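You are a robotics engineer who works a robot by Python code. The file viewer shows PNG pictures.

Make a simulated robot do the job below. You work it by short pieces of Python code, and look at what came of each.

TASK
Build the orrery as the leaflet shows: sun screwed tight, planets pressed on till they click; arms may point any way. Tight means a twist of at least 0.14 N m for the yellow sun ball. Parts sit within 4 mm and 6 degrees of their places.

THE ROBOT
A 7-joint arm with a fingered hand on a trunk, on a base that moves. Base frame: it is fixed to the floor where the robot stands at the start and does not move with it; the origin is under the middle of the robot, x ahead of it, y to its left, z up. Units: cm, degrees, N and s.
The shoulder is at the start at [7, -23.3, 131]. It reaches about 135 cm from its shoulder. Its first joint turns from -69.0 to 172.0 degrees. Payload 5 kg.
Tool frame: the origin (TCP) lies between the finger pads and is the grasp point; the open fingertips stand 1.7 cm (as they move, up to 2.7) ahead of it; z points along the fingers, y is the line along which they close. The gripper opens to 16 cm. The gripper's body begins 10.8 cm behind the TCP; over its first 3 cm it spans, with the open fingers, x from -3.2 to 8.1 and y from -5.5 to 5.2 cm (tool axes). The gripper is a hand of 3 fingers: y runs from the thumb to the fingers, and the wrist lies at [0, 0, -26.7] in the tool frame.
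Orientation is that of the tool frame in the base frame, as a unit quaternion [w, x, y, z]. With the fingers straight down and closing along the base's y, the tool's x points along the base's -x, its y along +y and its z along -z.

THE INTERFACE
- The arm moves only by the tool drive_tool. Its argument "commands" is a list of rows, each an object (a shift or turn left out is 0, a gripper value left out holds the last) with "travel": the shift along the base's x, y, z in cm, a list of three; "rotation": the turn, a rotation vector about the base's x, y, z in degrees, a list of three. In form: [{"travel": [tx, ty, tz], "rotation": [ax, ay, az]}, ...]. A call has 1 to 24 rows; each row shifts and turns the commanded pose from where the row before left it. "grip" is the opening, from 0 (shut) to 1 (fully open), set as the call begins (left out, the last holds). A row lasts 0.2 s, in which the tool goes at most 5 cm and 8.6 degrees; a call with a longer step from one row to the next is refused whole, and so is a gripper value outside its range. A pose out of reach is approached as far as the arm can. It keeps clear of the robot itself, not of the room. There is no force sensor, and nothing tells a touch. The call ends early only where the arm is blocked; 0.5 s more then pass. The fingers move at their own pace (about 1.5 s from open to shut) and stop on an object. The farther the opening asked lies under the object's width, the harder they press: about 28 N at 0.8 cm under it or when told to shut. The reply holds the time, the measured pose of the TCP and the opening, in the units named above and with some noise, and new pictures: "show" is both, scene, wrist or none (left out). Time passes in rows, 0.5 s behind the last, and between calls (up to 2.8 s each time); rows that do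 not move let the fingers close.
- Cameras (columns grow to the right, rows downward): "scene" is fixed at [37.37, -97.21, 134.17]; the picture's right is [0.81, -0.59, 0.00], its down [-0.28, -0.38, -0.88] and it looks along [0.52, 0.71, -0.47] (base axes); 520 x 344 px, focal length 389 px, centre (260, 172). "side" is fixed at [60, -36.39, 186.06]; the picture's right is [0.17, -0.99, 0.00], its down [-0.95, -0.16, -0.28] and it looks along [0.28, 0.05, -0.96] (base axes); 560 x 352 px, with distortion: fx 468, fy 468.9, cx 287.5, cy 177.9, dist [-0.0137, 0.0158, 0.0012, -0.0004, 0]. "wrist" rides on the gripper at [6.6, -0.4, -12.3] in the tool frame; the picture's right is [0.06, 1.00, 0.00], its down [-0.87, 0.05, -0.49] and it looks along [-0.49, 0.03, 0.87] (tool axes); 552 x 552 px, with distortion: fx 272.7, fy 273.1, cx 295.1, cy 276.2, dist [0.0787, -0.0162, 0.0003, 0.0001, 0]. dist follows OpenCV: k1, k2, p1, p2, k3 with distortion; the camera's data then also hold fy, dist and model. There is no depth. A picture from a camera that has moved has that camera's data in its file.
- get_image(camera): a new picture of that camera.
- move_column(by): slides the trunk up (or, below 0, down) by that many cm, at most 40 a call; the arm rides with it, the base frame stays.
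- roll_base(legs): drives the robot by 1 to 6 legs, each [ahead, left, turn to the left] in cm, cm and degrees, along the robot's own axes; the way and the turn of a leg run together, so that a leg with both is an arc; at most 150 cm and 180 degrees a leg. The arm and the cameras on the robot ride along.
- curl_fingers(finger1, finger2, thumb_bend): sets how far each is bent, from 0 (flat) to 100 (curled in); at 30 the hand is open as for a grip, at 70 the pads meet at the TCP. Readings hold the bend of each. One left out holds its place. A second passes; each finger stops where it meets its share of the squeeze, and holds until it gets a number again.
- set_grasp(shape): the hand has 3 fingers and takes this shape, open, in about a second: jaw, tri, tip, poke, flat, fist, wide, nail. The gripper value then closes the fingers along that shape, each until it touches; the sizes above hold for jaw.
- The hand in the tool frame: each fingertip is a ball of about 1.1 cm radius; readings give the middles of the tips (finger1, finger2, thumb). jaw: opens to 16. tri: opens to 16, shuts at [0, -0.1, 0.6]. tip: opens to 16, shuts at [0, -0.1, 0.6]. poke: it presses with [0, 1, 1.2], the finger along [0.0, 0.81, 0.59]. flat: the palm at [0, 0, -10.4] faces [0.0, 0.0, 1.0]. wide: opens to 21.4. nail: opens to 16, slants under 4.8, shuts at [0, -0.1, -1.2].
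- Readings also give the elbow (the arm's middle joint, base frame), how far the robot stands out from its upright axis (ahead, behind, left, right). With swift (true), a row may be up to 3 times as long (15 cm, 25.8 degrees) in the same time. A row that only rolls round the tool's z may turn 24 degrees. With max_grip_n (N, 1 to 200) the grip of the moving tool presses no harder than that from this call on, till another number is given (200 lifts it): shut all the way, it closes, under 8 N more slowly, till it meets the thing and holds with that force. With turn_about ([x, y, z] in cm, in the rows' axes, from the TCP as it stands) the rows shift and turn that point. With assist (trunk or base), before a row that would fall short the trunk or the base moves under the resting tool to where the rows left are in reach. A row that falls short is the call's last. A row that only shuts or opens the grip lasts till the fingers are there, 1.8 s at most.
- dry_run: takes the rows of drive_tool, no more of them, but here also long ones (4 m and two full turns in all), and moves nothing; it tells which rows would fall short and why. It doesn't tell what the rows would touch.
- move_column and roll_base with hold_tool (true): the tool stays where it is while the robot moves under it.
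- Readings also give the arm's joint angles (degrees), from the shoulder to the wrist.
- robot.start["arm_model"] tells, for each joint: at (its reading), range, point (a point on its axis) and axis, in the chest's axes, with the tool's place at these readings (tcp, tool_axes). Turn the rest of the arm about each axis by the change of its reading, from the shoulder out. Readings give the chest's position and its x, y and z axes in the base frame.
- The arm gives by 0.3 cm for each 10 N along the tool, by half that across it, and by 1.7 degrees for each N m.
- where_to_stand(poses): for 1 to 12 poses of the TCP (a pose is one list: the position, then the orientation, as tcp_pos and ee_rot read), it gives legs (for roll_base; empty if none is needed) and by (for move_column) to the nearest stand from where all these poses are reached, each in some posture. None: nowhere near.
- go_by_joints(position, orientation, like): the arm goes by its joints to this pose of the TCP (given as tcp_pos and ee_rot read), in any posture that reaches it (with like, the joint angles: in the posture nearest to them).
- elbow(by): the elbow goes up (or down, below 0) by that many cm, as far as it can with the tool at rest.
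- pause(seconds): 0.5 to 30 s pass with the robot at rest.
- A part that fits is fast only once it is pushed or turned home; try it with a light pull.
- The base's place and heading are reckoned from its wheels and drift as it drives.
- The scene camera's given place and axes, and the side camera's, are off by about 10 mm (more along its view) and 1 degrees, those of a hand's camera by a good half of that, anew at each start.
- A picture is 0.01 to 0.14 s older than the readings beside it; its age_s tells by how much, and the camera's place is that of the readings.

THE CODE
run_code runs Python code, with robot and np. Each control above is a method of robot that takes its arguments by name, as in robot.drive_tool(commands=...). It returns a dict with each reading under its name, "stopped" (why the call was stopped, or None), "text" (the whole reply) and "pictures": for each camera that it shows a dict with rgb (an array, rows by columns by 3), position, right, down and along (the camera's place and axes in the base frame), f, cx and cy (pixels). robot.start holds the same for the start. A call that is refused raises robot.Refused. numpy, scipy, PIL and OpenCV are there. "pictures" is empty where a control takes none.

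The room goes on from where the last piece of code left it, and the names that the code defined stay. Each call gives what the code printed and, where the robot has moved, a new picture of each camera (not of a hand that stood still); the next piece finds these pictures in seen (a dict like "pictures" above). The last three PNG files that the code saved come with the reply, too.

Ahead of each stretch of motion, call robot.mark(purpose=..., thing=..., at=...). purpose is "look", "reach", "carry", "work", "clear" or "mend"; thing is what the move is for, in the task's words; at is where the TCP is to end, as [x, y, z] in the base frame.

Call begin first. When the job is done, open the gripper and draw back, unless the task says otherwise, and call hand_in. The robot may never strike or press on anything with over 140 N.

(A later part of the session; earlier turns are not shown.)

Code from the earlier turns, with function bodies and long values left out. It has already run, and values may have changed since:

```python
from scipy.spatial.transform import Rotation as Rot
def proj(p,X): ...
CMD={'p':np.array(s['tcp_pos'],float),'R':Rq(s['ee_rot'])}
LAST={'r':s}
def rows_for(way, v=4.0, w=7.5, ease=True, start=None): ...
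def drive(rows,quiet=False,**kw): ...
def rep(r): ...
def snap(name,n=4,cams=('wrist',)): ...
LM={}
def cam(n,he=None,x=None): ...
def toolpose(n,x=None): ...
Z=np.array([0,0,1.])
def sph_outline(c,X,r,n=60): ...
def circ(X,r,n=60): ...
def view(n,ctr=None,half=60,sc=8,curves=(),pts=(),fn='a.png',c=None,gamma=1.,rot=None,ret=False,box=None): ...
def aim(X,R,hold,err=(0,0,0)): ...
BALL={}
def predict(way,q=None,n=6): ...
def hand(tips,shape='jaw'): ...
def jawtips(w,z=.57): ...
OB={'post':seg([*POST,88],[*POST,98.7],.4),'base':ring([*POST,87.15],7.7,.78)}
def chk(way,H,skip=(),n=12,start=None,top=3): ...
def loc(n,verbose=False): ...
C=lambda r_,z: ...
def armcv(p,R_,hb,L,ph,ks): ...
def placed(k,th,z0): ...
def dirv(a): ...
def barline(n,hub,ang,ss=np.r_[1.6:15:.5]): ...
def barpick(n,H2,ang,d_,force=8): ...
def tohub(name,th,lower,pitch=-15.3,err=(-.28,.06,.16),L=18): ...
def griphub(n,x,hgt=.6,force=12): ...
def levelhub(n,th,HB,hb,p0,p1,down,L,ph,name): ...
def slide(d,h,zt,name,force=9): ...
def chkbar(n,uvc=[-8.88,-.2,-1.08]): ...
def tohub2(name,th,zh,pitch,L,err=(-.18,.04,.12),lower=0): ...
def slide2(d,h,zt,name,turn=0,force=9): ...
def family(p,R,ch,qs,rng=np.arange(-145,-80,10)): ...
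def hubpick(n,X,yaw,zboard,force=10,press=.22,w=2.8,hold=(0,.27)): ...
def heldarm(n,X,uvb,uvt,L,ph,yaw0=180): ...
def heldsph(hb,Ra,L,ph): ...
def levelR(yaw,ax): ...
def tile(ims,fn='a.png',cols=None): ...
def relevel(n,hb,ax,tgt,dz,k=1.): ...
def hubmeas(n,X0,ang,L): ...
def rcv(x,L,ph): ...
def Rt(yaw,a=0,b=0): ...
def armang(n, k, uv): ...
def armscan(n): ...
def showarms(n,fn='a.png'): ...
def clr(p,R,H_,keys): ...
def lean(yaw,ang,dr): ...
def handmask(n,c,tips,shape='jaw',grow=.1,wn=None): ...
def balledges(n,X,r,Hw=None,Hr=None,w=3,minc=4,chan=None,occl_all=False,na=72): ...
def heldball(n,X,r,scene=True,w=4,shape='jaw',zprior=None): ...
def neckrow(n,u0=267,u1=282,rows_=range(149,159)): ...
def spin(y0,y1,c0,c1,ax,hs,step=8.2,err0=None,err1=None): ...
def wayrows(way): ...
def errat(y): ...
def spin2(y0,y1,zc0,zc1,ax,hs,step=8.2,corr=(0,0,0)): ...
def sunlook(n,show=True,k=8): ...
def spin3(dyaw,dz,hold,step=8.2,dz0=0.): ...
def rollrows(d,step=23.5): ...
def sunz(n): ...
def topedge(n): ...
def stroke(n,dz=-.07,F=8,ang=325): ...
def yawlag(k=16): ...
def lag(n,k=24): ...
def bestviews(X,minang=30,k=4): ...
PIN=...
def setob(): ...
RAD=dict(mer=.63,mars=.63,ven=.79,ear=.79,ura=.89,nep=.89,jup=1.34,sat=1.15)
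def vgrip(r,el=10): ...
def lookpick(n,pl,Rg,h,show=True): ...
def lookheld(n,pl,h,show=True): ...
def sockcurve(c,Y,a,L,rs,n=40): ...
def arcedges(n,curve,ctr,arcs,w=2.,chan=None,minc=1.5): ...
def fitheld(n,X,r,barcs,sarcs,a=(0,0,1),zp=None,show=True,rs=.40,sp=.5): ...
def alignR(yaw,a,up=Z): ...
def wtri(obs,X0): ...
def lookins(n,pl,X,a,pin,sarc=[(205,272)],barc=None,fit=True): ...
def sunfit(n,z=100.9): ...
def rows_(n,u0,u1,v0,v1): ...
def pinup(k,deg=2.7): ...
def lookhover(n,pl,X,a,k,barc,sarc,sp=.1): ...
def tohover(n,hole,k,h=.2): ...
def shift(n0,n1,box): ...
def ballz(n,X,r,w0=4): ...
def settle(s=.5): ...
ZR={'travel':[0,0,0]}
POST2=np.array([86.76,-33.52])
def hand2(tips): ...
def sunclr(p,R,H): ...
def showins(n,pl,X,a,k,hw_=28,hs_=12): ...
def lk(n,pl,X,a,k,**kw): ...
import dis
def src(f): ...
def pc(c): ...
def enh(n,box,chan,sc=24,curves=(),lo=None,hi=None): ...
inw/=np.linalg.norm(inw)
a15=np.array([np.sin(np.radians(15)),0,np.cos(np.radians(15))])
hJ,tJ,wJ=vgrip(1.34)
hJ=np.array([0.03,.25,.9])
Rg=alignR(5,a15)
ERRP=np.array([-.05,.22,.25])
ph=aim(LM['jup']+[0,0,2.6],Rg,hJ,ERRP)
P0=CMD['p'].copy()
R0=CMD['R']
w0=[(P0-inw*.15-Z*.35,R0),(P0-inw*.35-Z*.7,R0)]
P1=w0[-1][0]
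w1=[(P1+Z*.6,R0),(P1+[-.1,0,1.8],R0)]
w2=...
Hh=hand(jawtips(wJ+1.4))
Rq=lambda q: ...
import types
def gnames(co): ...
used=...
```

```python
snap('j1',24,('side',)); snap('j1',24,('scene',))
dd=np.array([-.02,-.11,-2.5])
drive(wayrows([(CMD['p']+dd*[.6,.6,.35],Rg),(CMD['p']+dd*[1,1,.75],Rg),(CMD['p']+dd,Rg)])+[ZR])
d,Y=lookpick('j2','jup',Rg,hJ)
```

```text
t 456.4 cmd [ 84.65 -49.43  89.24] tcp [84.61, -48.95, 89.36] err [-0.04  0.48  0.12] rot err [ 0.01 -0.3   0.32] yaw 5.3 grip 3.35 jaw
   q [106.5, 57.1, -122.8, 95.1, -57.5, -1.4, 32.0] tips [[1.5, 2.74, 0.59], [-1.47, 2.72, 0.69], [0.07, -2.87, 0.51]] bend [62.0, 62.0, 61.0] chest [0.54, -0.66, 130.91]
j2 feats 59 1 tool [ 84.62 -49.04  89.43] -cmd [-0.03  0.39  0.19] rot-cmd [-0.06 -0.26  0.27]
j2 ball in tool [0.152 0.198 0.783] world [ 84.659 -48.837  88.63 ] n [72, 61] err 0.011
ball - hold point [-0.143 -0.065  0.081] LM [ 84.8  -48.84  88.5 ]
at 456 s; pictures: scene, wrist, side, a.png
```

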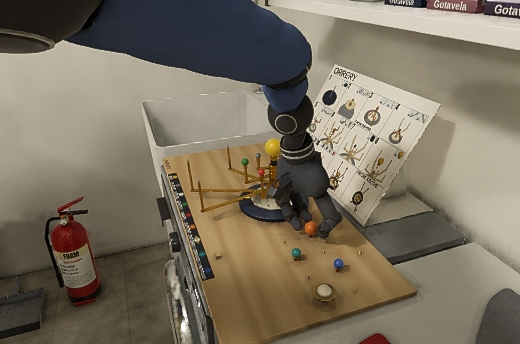

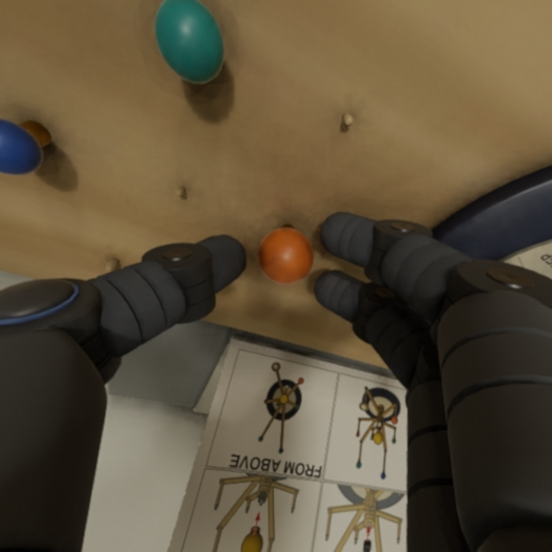

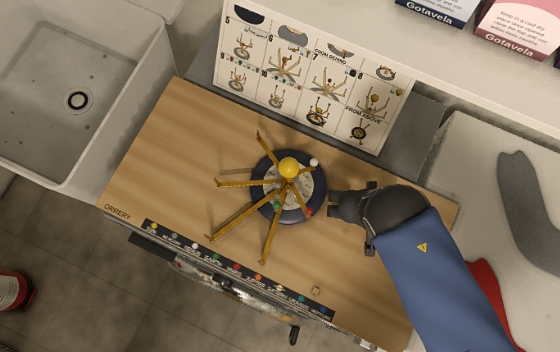

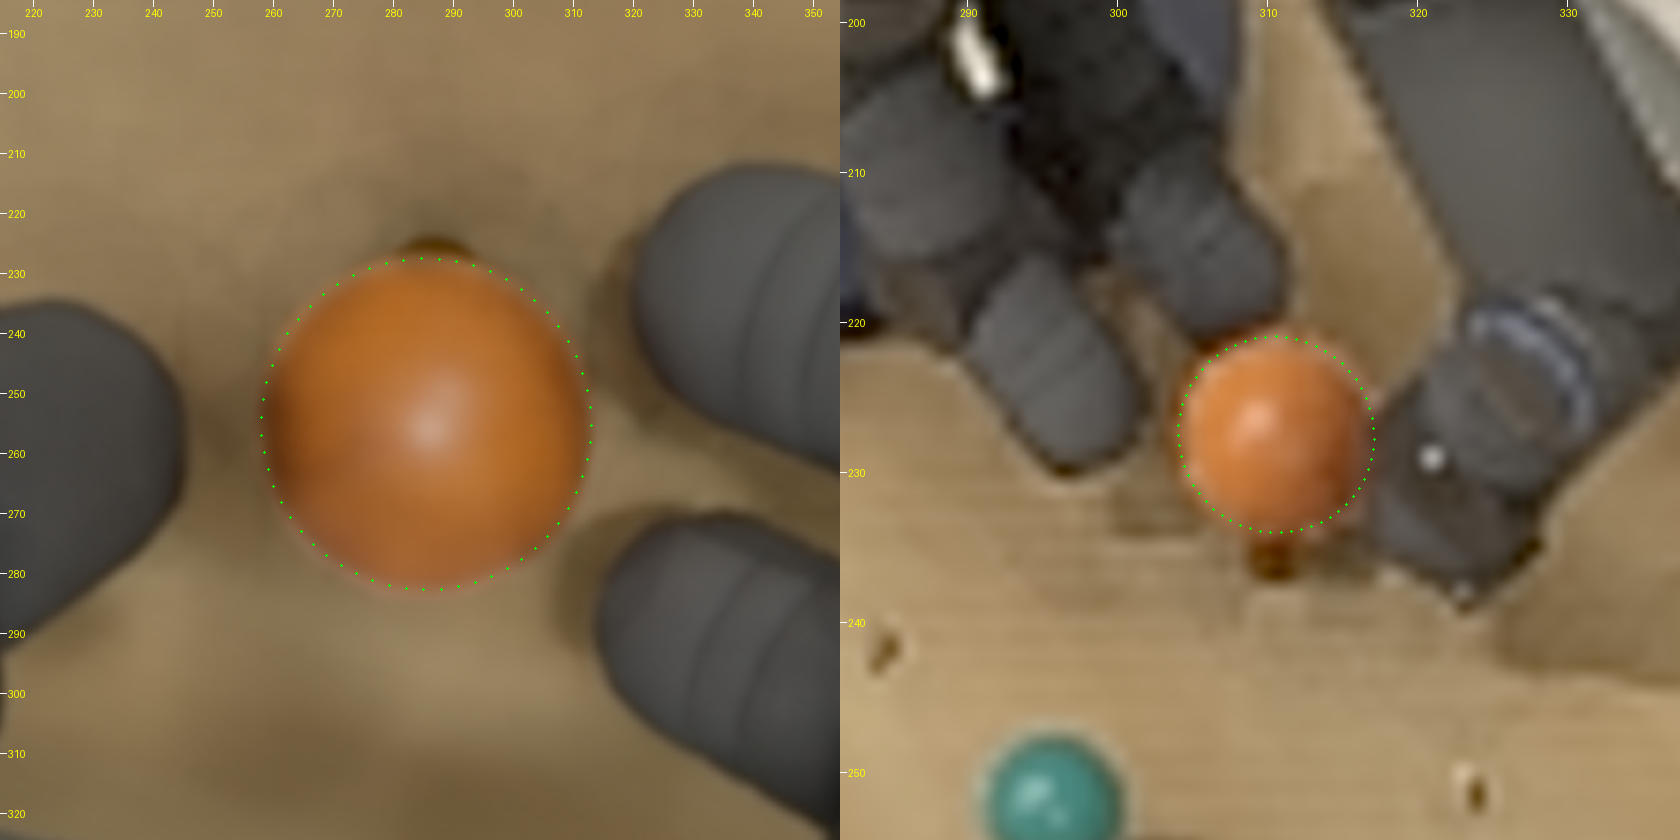

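```python
drive([ZR],grip=.25/16,max_grip_n=3)
XJ,YJ=lookheld('j3','jup',hJ)
```

```text
t 457.7 cmd [ 84.65 -49.43  89.24] tcp [84.63, -48.95, 89.36] err [-0.02  0.48  0.12] rot err [ 0.01 -0.3   0.32] yaw 5.3 grip 1.65 jaw
   q [106.5, 57.1, -122.8, 95.1, -57.5, -1.4, 32.0] tips [[1.49, 2.06, 0.66], [-1.45, 1.8, 0.69], [-0.02, -2.12, 0.45]] bend [65.0, 66.0, 66.0] chest [0.55, -0.67, 130.91]
j3 feats 49 1 tool [ 84.64 -49.07  89.4 ] -cmd [-0.01  0.36  0.16] rot-cmd [-0.01 -0.3   0.37]
j3 ball in tool [0.153 0.23  0.777] world [ 84.674 -48.841  88.609] n [37, 50] err 0.01
at 458 s; pictures: scene, wrist, side, a.png
```

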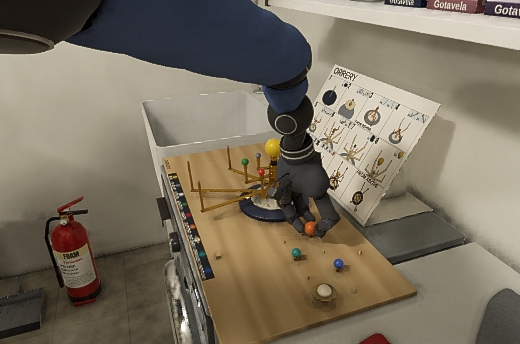

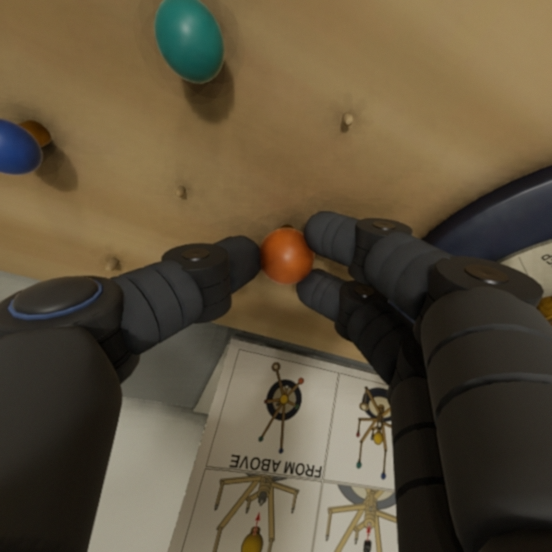

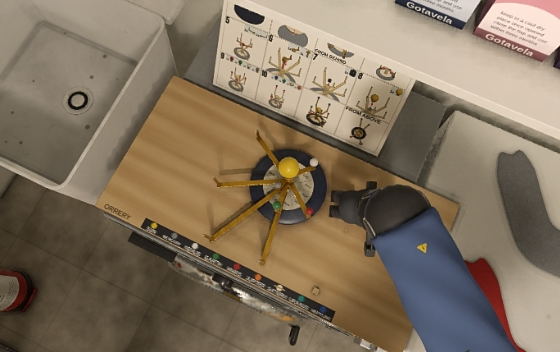

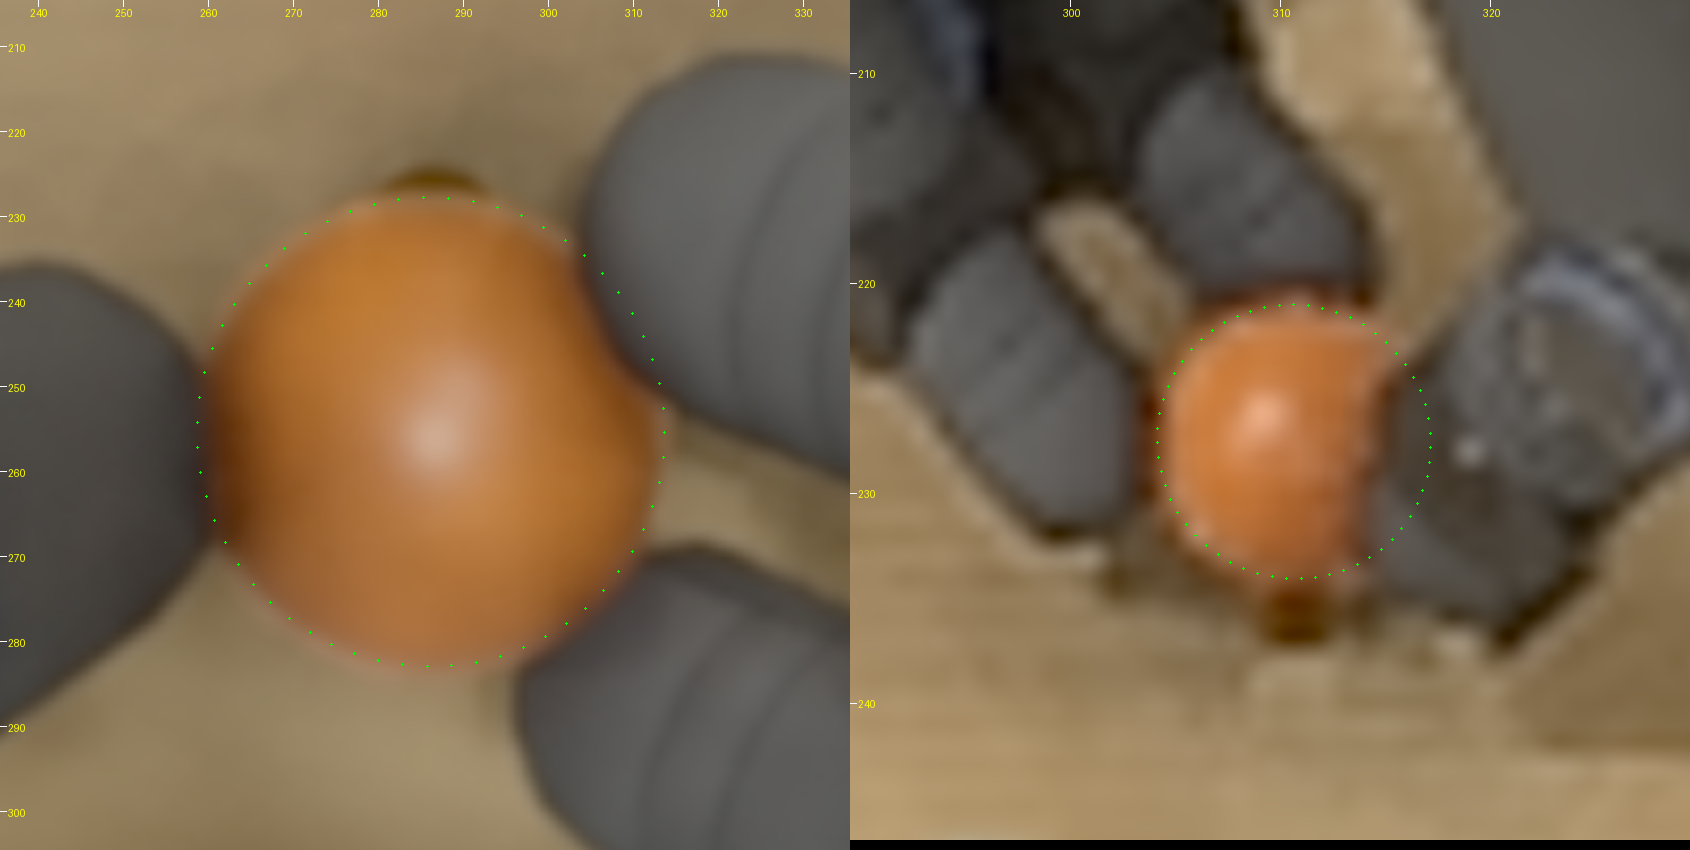

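```python
JUP0=LM['jup'].copy()
BALL.pop('jup',None); OB.pop('jup',None)
robot.mark(purpose='carry',thing='Jupiter',at=[float(x) for x in PIN['C']+[0,0,2.5]])
drive([{'travel':[0,0,z]} for z in(.4,.8,1.2,1.0)]+[ZR])
snap('j4',14,('wrist',)); snap('j4',24,('scene',)); loc('j4')
BARJ=[(-5,12),(70,150),(205,255),(285,300)]
for n_ in('j2','j3','j4'):
    XJ,aJ=fitheld(n_,[.06,.22,.92],1.34,BARJ,[(235,305)],a=a15,sp=.5,show=(n_=='j4'))
```

```text
t 458.9 cmd [ 84.65 -49.43  92.64] tcp [84.64, -49.24, 92.79] err [-0.01  0.19  0.15] rot err [ 0.01 -0.3   0.32] yaw 5.3 grip 1.62 jaw
   q [109.3, 57.5, -122.6, 95.6, -59.9, 0.1, 32.1] tips [[1.49, 2.06, 0.66], [-1.45, 1.8, 0.69], [-0.02, -2.12, 0.45]] bend [65.0, 66.0, 66.0] chest [0.53, -0.67, 130.94]
j4 feats 59 1 tool [ 84.68 -49.28  92.85] -cmd [0.03 0.16 0.21] rot-cmd [ 0.01 -0.39  0.26]
j2 ball [0.088 0.218 0.92 ] r 1.346 axis [ 0.246 -0.026  0.969] hole [0.625 0.162 3.032] n 55 15 err 0.007 0.002
j3 ball [0.083 0.261 0.92 ] r 1.366 axis [ 0.244 -0.047  0.969] hole [0.615 0.157 3.032] n 55 15 err 0.013 0.002
j4 ball [0.086 0.231 0.92 ] r 1.347 axis [ 0.263 -0.029  0.964] hole [0.66  0.167 3.022] n 55 15 err 0.006 0.001
at 459 s; pictures: scene, wrist, side, a.png
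```

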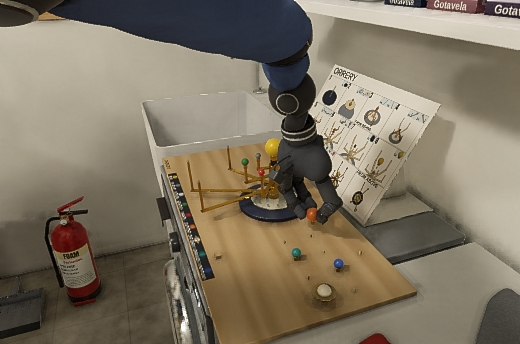

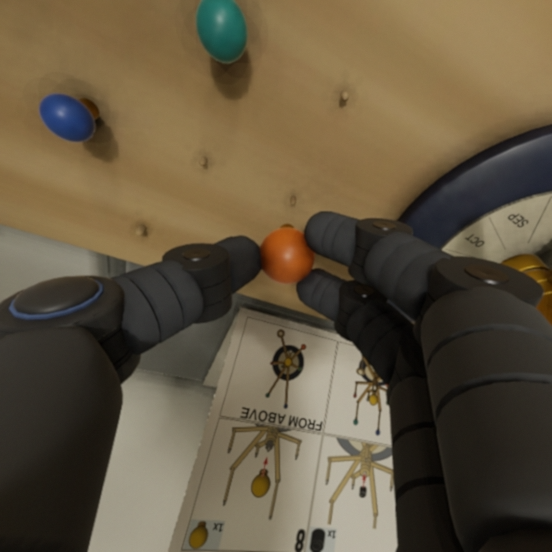

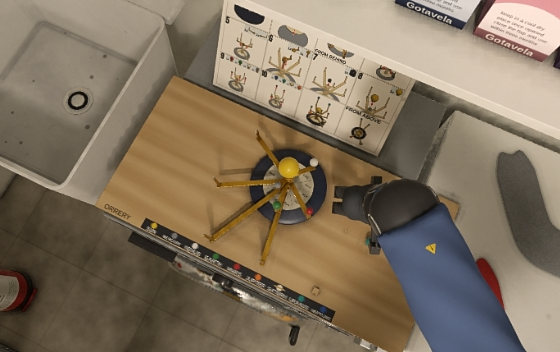

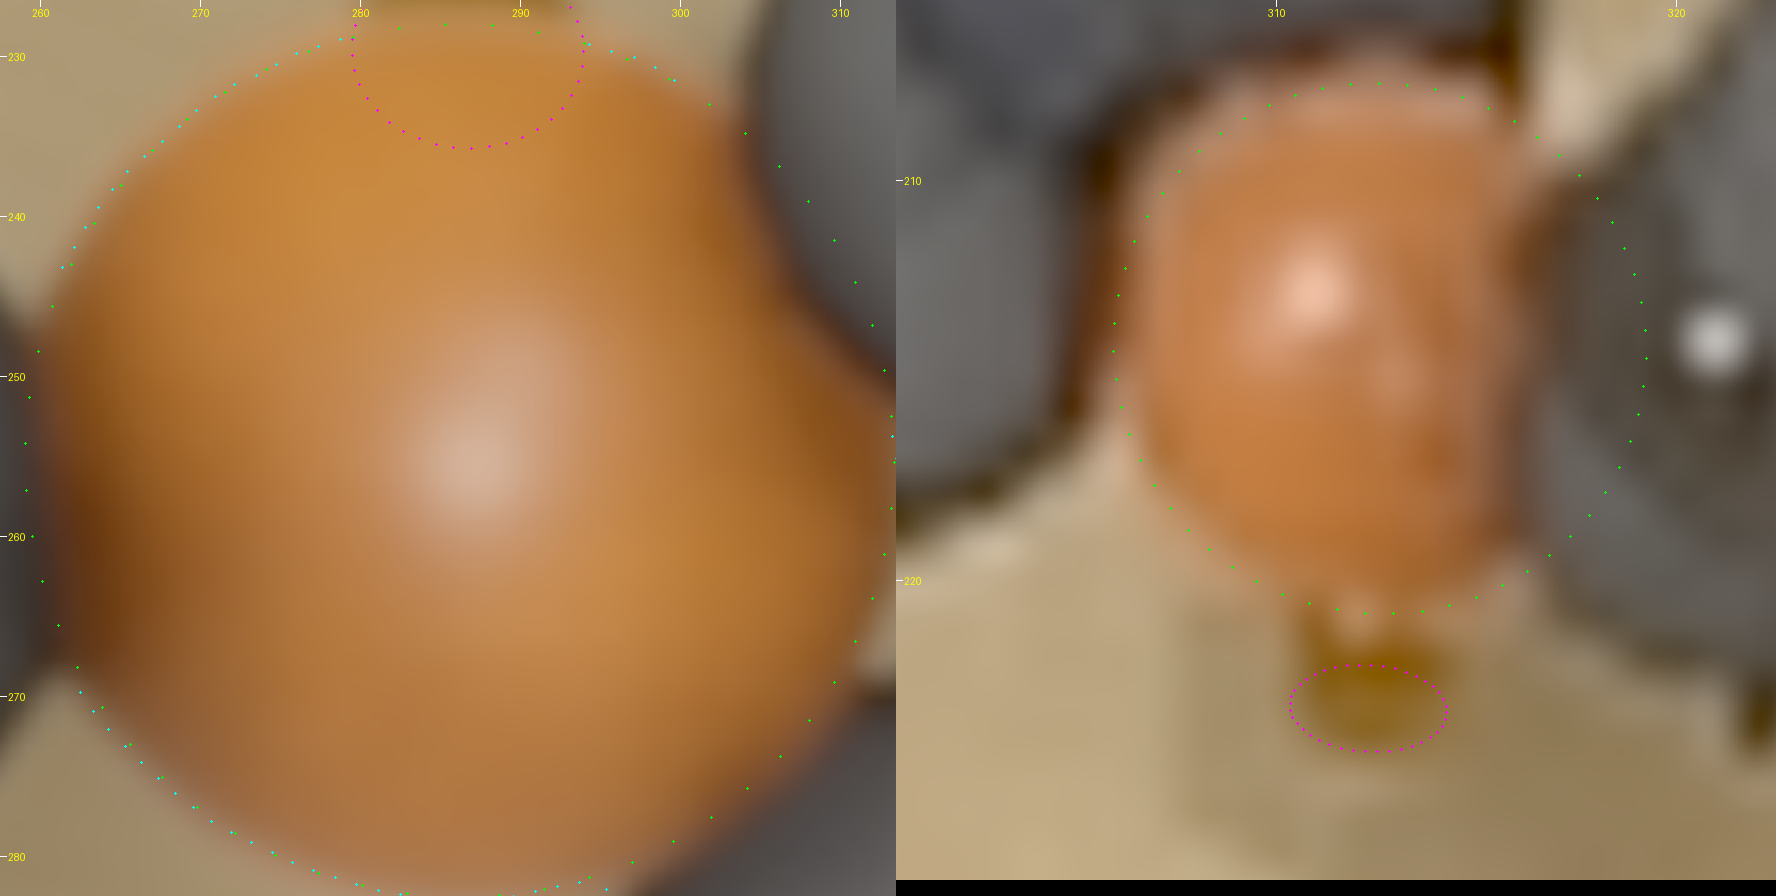

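```python
p,R_=toolpose('j2'); hw=p+R_.apply([0.625,0.162,3.032]); print('hole on peg',hw,'ball',p+R_.apply([.088,.218,.92]))
im1=view('j4',(290,212),half=22,sc=14,gamma=.6,ret=True,curves=[circ([hw[0],hw[1],86.33],.2,16),circ([hw[0],hw[1],86.93],.2,16),sockcurve(cam('j4'),toolpose('j4')[0]+toolpose('j4')[1].apply(XJ),toolpose('j4')[1].apply(aJ),2.18,.4)])
cvC=[circ(PIN['C'],.13,8),circ(PIN['C']-pinup('C')*.7,.3,12),circ(PIN['C']-pinup('C')*5.7,.3,12)]
im2=view('e5',PIN['C']-[0,0,2],half=26,sc=12,gamma=.6,ret=True,curves=cvC)
im3=view('j1_side',PIN['C']-[0,0,2],half=10,sc=31,gamma=.7,ret=True,curves=cvC)
tile([im1,im2,im3])
tile([view(n_,PIN['C']-[0,0,2],half=30,sc=10,gamma=.6,ret=True,curves=cvC) for n_ in('e7','e15','s9')],fn='b.png')
```

```text
hole on peg [ 84.793 -48.869  86.336] ball [ 84.75  -48.815  88.515]
at 459 s; pictures: a.png, b.png
```

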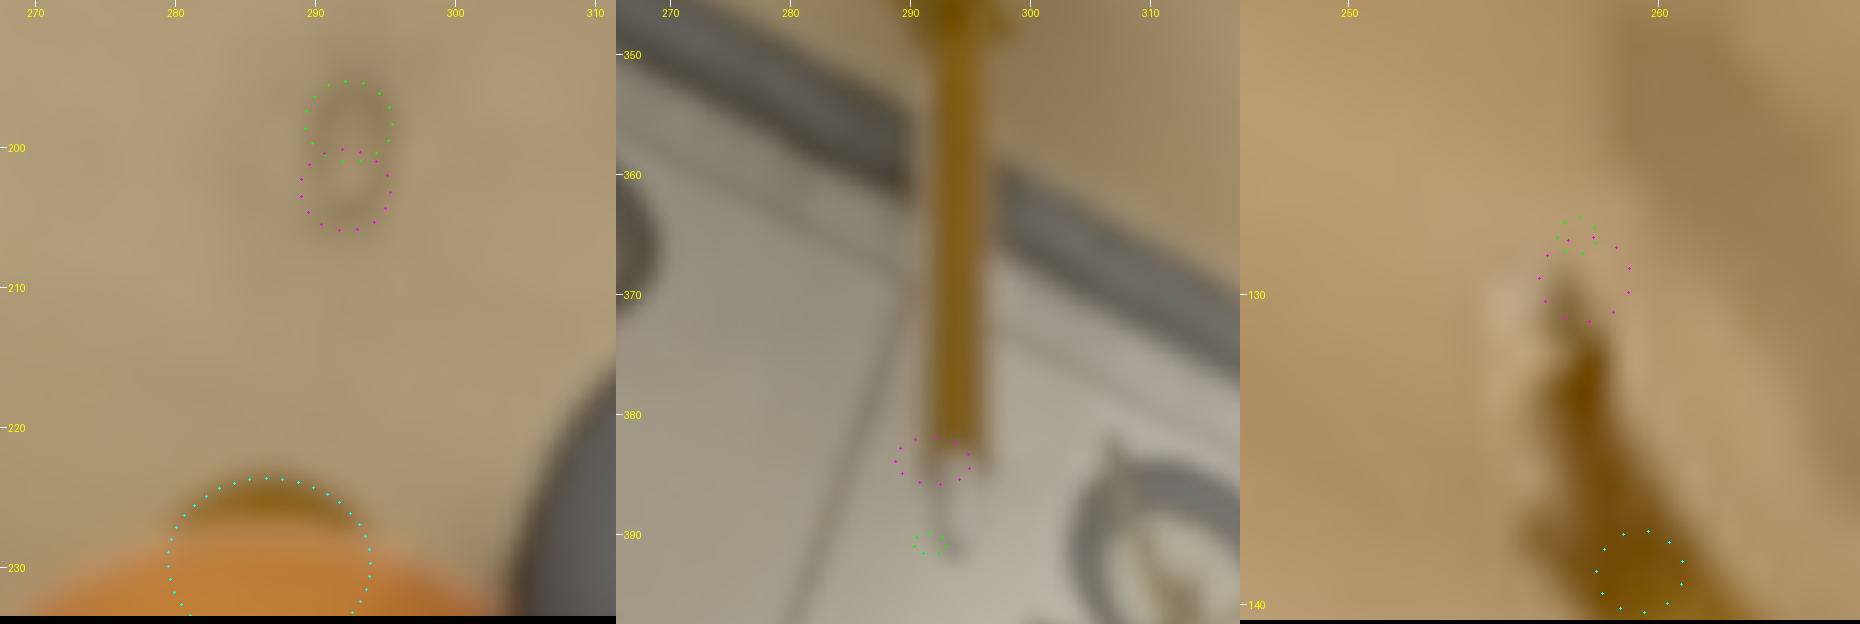

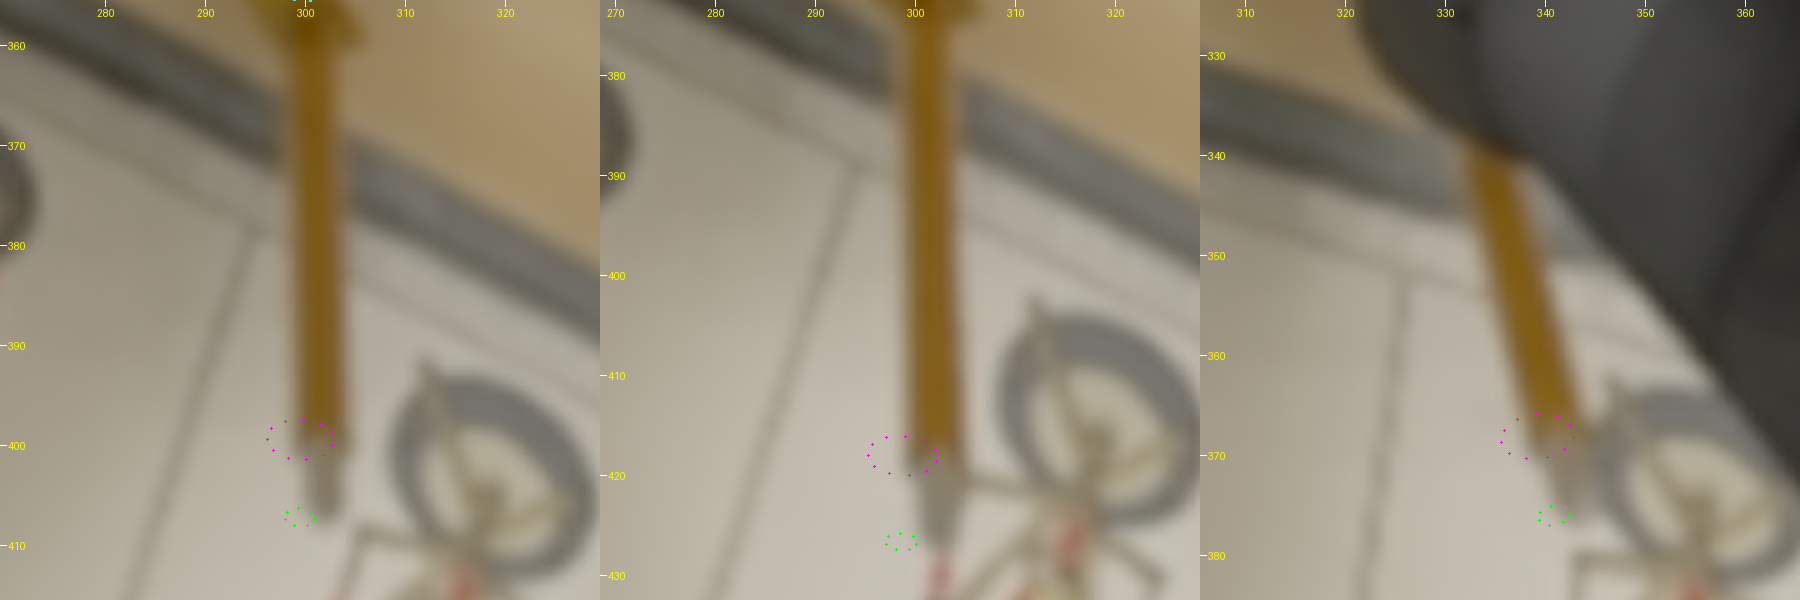

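```python
Xn,res=wtri([('e15',np.array([302.5,427.]),1.0),('e7',np.array([301.9,407.3]),1.0),('j1_side',np.array([256.9,129.0]),.5)],PIN['C']); print(Xn,res, np.linalg.norm(Xn[:2]-POST2))
PIN['C']=Xn; setob()
holeJ=XJ+aJ*2.18
RC=alignR(8,aJ,pinup('C')); ERRP=np.array([-.02,.22,.22])
ph=aim(PIN['C']+[0,0,1.6],RC,holeJ,ERRP); print(ph)
way=[(CMD['p']+[1,-.5,5],Rg),(np.array([88.5,-47,104.5]),Rg),(np.array([93,-38,107.]),Rg),(np.array([94.6,-30,105.8]),RC),(ph+[0,-.6,1.2],RC),(ph,RC)]
HH=np.r_[hand(LAST['r']['fingertips']),[[*XJ,1.35],[*(XJ+aJ*1.85),.45]]]
chk([(p_+ERRP,R__) for p_,R__ in way],HH); predict(way)
```

```text
[ 94.506 -25.664  97.832] [('e15', [-1.06, -0.01]), ('e7', [0.25, 0.02]), ('j1_side', [-0.48, 0.11])] 11.032388008751584
[ 94.508 -26.058 102.305]
 -> [ 85.6 -49.7  97.9] [('mars', 4.28), ('risE', 4.55), ('ven', 5.76)]
 -> [ 88.5 -46.8 104.7] [('ven', 5.5), ('mars', 5.72), ('risG', 6.5)]
 -> [ 93.  -37.8 107.2] [('ven', 3.97), ('sun', 4.29), ('risG', 5.53)]
 -> [ 94.6 -29.8 106. ] [('sun', 4.09), ('ven', 5.14), ('risC', 6.11)]
 -> [ 94.5 -26.4 103.7] [('risC', 2.63), ('sun', 6.31), ('armC', 7.89)]
 -> [ 94.5 -25.8 102.5] [('risC', 1.38), ('sun', 6.07), ('armC', 6.68)]
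[ 85.6 -49.9  97.6] 5 q [ 112.   57. -122.   94.  -63.    3.   31.] err 0.0 shelf 10.1
[ 88.5 -47.  104.5] 5 q [ 116.   53. -120.   91.  -68.    7.   33.] err 0.0 shelf 7.3
[ 93. -38. 107.] 5 q [ 114.   44. -118.   87.  -68.    9.   38.] err 0.0 shelf 5.2
[ 94.6 -30.  105.8] 8 q [ 112.   37. -117.   84.  -68.   11.   39.] err 0.0 shelf 5.2
[ 94.5 -26.7 103.5] 8 q [ 111.   35. -116.   85.  -67.    9.   42.] err 0.0 shelf 5.5
[ 94.5 -26.1 102.3] 8 q [ 110.   35. -116.   85.  -67.    8.   43.] err 0.0 shelf 6.5
at 459 s; pictures: none, as the robot has not moved
```

```python
drive(rows_for(way,v=4.2)+[ZR,ZR])
snap('j5',16,('wrist',)); snap('j5',24,('scene',)); loc('j5')
X5,a5=fitheld('j5',XJ,1.34,BARJ,[(235,305)],a=aJ,sp=.5,show=False)
def showw(n,pl,X,a,k,half=24):
    r=RAD[pl]; L=r+.84; p,R_=toolpose(n); Y=p+R_.apply(X); A=R_.apply(a); c=cam(n); cs=cam(n+'_scene'); pin=PIN[k]; hw=Y+A*L
    print('model pin wrist',proj(c,pin)[0].round(2),'hole wrist',proj(c,hw)[0].round(2),'pin scene',proj(cs,pin)[0].round(2),'hole scene',proj(cs,hw)[0].round(2),'pin-hole',(pin-hw).round(3))
    cv=lambda c:[sph_outline(c,Y,r),sockcurve(c,Y,A,L,.4),circ(pin,.13,12),circ(pin-pinup(k)*.7,.28,20),circ(pin-pinup(k)*2,.28,20)]
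    tile([view(n,(proj(c,pin)[0]+proj(c,hw)[0])/2-[0,4],half=half,sc=448/half,gamma=.6,ret=True,curves=cv(c)),view(n+'_scene',(pin+hw)/2,half=13,sc=456/13,gamma=.6,ret=True,curves=cv(cs))])
    return pin-hw
d=showw('j5','jup',XJ,aJ,'C')
```

```text
t 461.5 cmd [ 94.51 -26.06 102.3 ] tcp [94.5, -25.55, 102.57] err [-0.01  0.51  0.27] rot err [-0.17 -0.39  0.22] yaw 8.5 grip 1.61 jaw
   q [110.4, 34.8, -116.4, 86.1, -66.6, 8.1, 43.2] tips [[1.49, 2.06, 0.66], [-1.45, 1.8, 0.69], [-0.02, -2.12, 0.45]] bend [65.0, 66.0, 66.0] chest [0.68, -0.53, 130.82]
j5 feats 49 0 tool [ 94.45 -25.66 102.64] -cmd [-0.05  0.4   0.34] rot-cmd [-0.15 -0.41  0.18]
j5 ball [0.083 0.236 0.92 ] r 1.366 axis [ 0.254 -0.032  0.967] hole [0.638 0.167 3.027] n 52 15 err 0.007 0.002
model pin wrist [285.07 213.42] hole wrist [286.74 229.85] pin scene [278.78 140.87] hole scene [278.39 134.34] pin-hole [ 0.012 -0.169 -1.716]
at 462 s; pictures: scene, wrist, side, a.png
```

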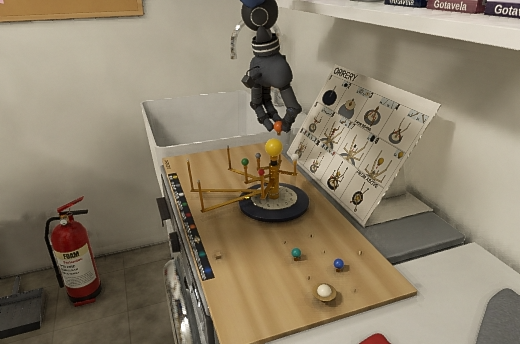

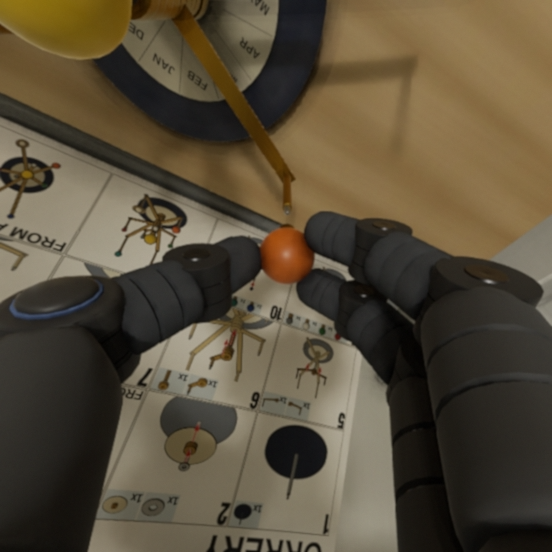

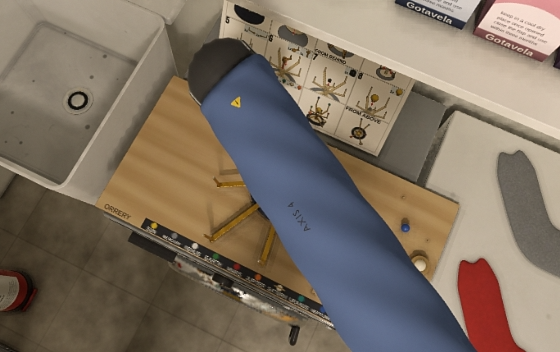

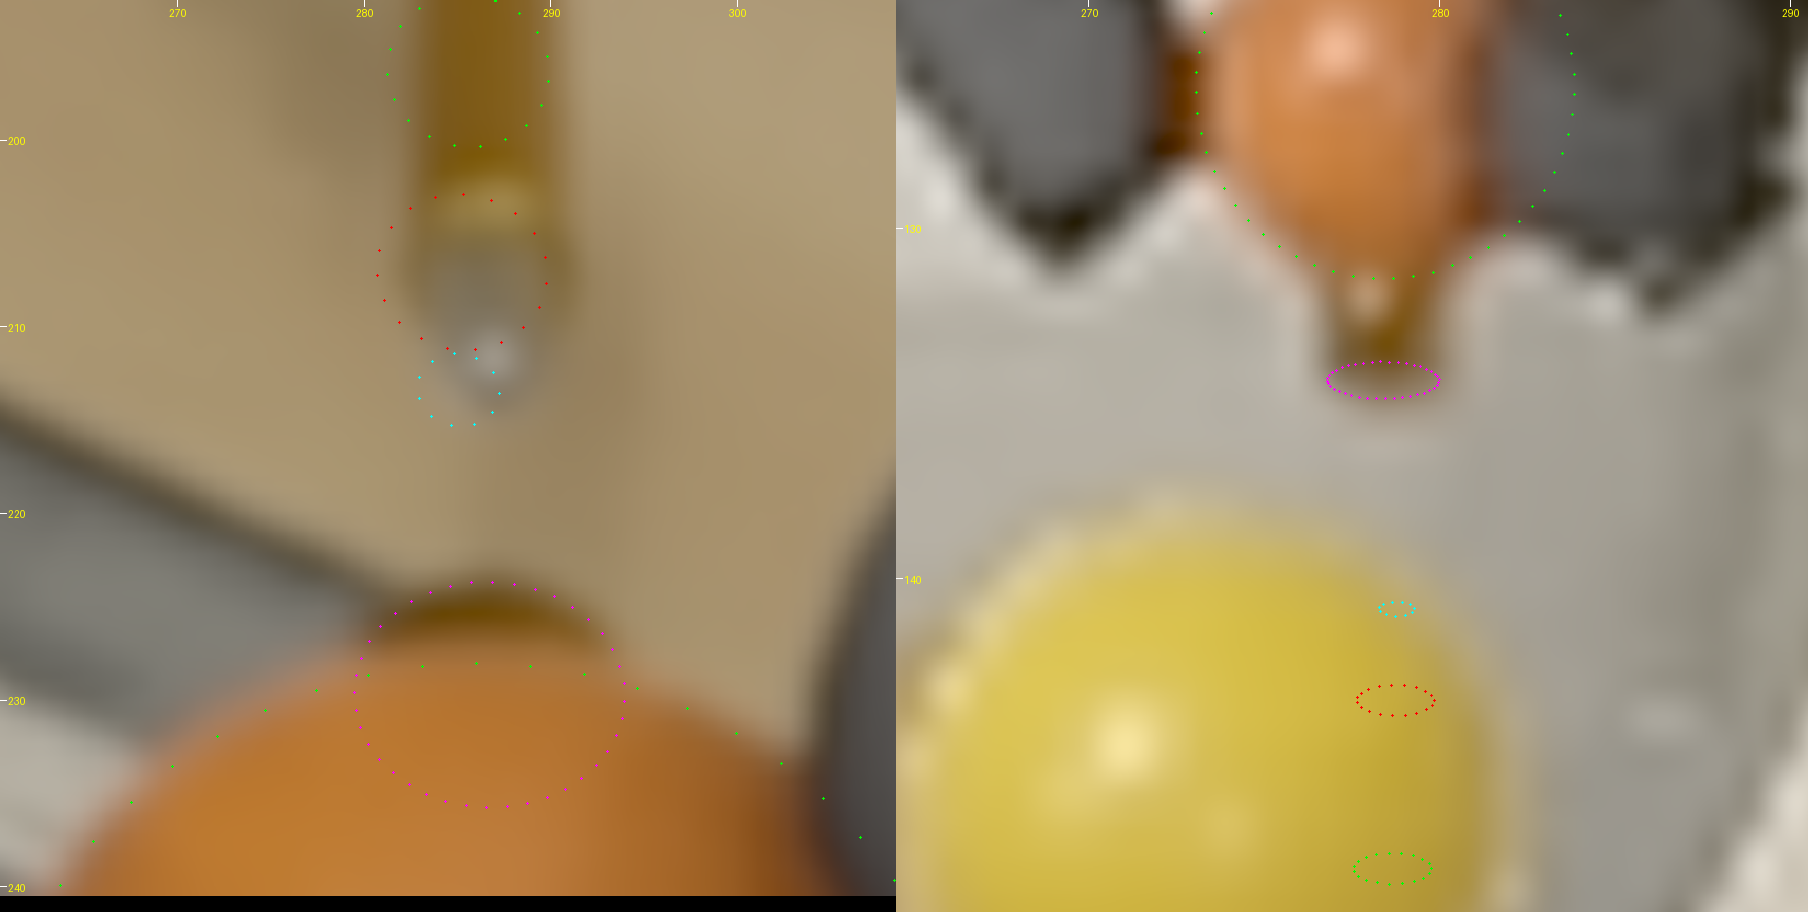

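```python
Xn,res=wtri([('j5',np.array([286.7,213.2]),.4),('e15',np.array([302.5,427.]),1.0),('e7',np.array([301.9,407.3]),1.0),('e5',np.array([293.6,391.3]),1.0),('j1_side',np.array([256.9,129.0]),1.0)],PIN['C']); print(Xn,res, np.linalg.norm(Xn[:2]-POST2))
PIN['C']=Xn
aJ=(aJ+a5)/2; aJ/=np.linalg.norm(aJ); holeJ=XJ+aJ*2.18
tohover('j5',holeJ,'C',h=.3); drive([ZR],quiet=True)
def lw(n,pl,X,a,k,**kw):
    snap(n,14,('wrist',)); snap(n,20,('scene',)); loc(n); return showw(n,pl,X,a,k,**kw)
d=lw('j6','jup',XJ,aJ,'C',half=18)
```

```text
[ 94.486 -25.586  97.823] [('j5', [-0.28, 0.11]), ('e15', [-0.11, -0.04]), ('e7', [1.16, 0.0]), ('e5', [1.34, -0.56]), ('j1_side', [-0.88, 0.16])] 11.074220298142059
hole [ 94.504 -25.497  99.547] move [-0.008 -0.08  -1.424]
t 462.5 cmd [ 94.5  -26.14 100.88] tcp [94.56, -25.84, 101.13] err [0.06 0.3  0.25] rot err [-0.07 -0.27  0.23] yaw 8.4 grip 1.61 jaw
   q [109.4, 34.9, -116.4, 86.0, -66.0, 7.3, 43.1] tips [[1.49, 2.06, 0.66], [-1.45, 1.8, 0.69], [-0.02, -2.12, 0.45]] bend [65.0, 66.0, 66.0] chest [0.7, -0.51, 130.82]
j6 feats 40 0 tool [ 94.51 -25.8  101.24] -cmd [0.01 0.34 0.36] rot-cmd [-0.08 -0.29  0.22]
model pin wrist [287.94 225.81] hole wrist [286.68 229.98] pin scene [278.52 140.82] hole scene [278.87 139.62] pin-hole [-0.071  0.046 -0.326]
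at 463 s; pictures: scene, wrist, side, a.png
```

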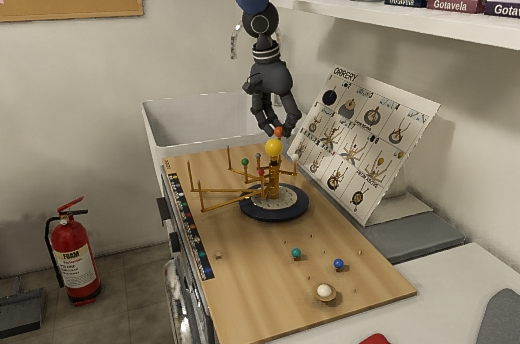

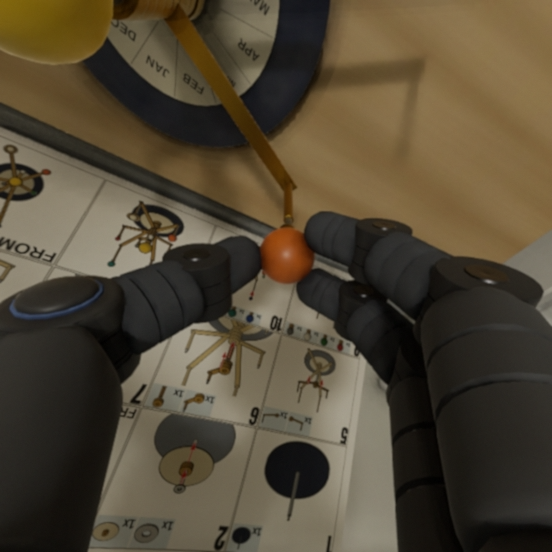

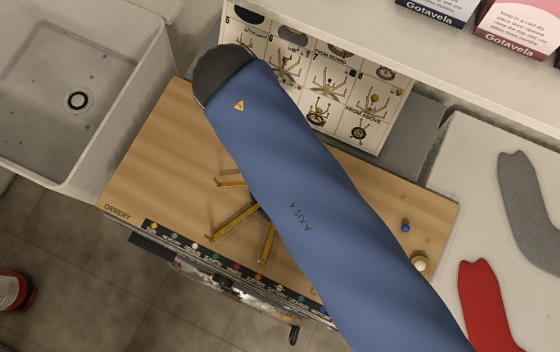

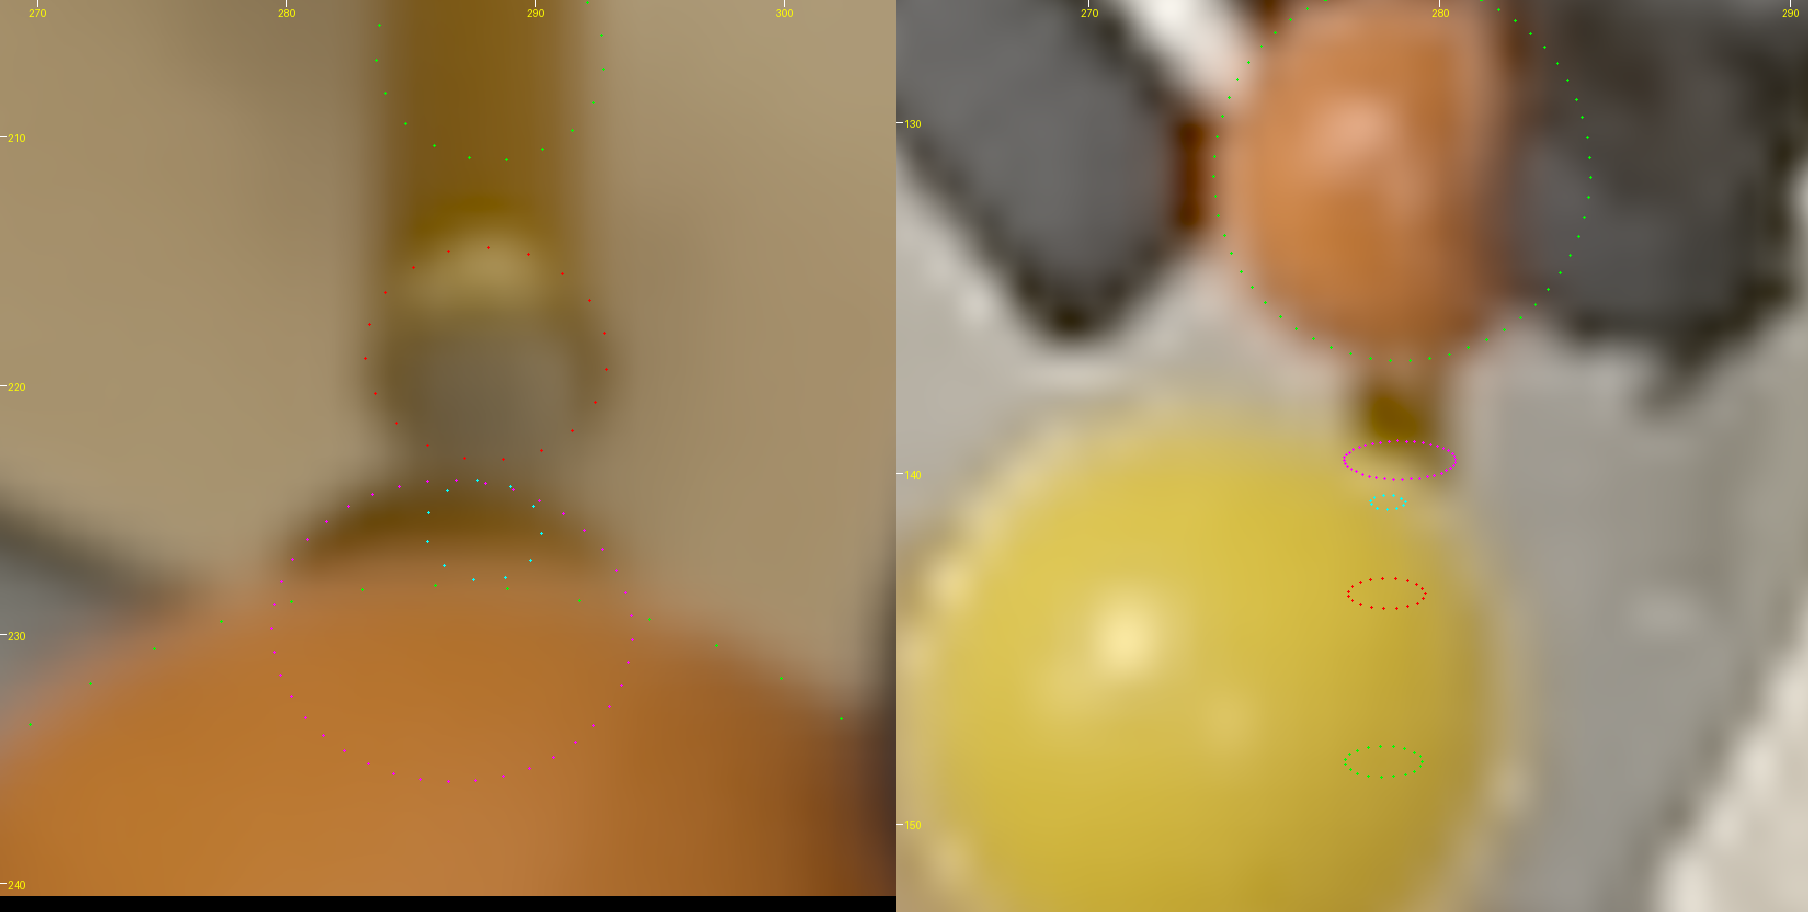

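```python
drive([{'travel':[-.06,.06,-.1]},{'travel':[0,0,-.1]},ZR,ZR],quiet=True)
d=lw('j7','jup',XJ,aJ,'C',half=18)
```

```text
j7 feats 38 0 tool [ 94.39 -25.75 100.94] -cmd [-0.05  0.33  0.26] rot-cmd [-0.09 -0.32  0.22]
model pin wrist [286.47 230.5 ] hole wrist [286.68 229.98] pin scene [278.53 140.82] hole scene [278.35 140.76] pin-hole [ 0.055 -0.003 -0.028]
at 464 s; pictures: scene, wrist, side, a.png
```

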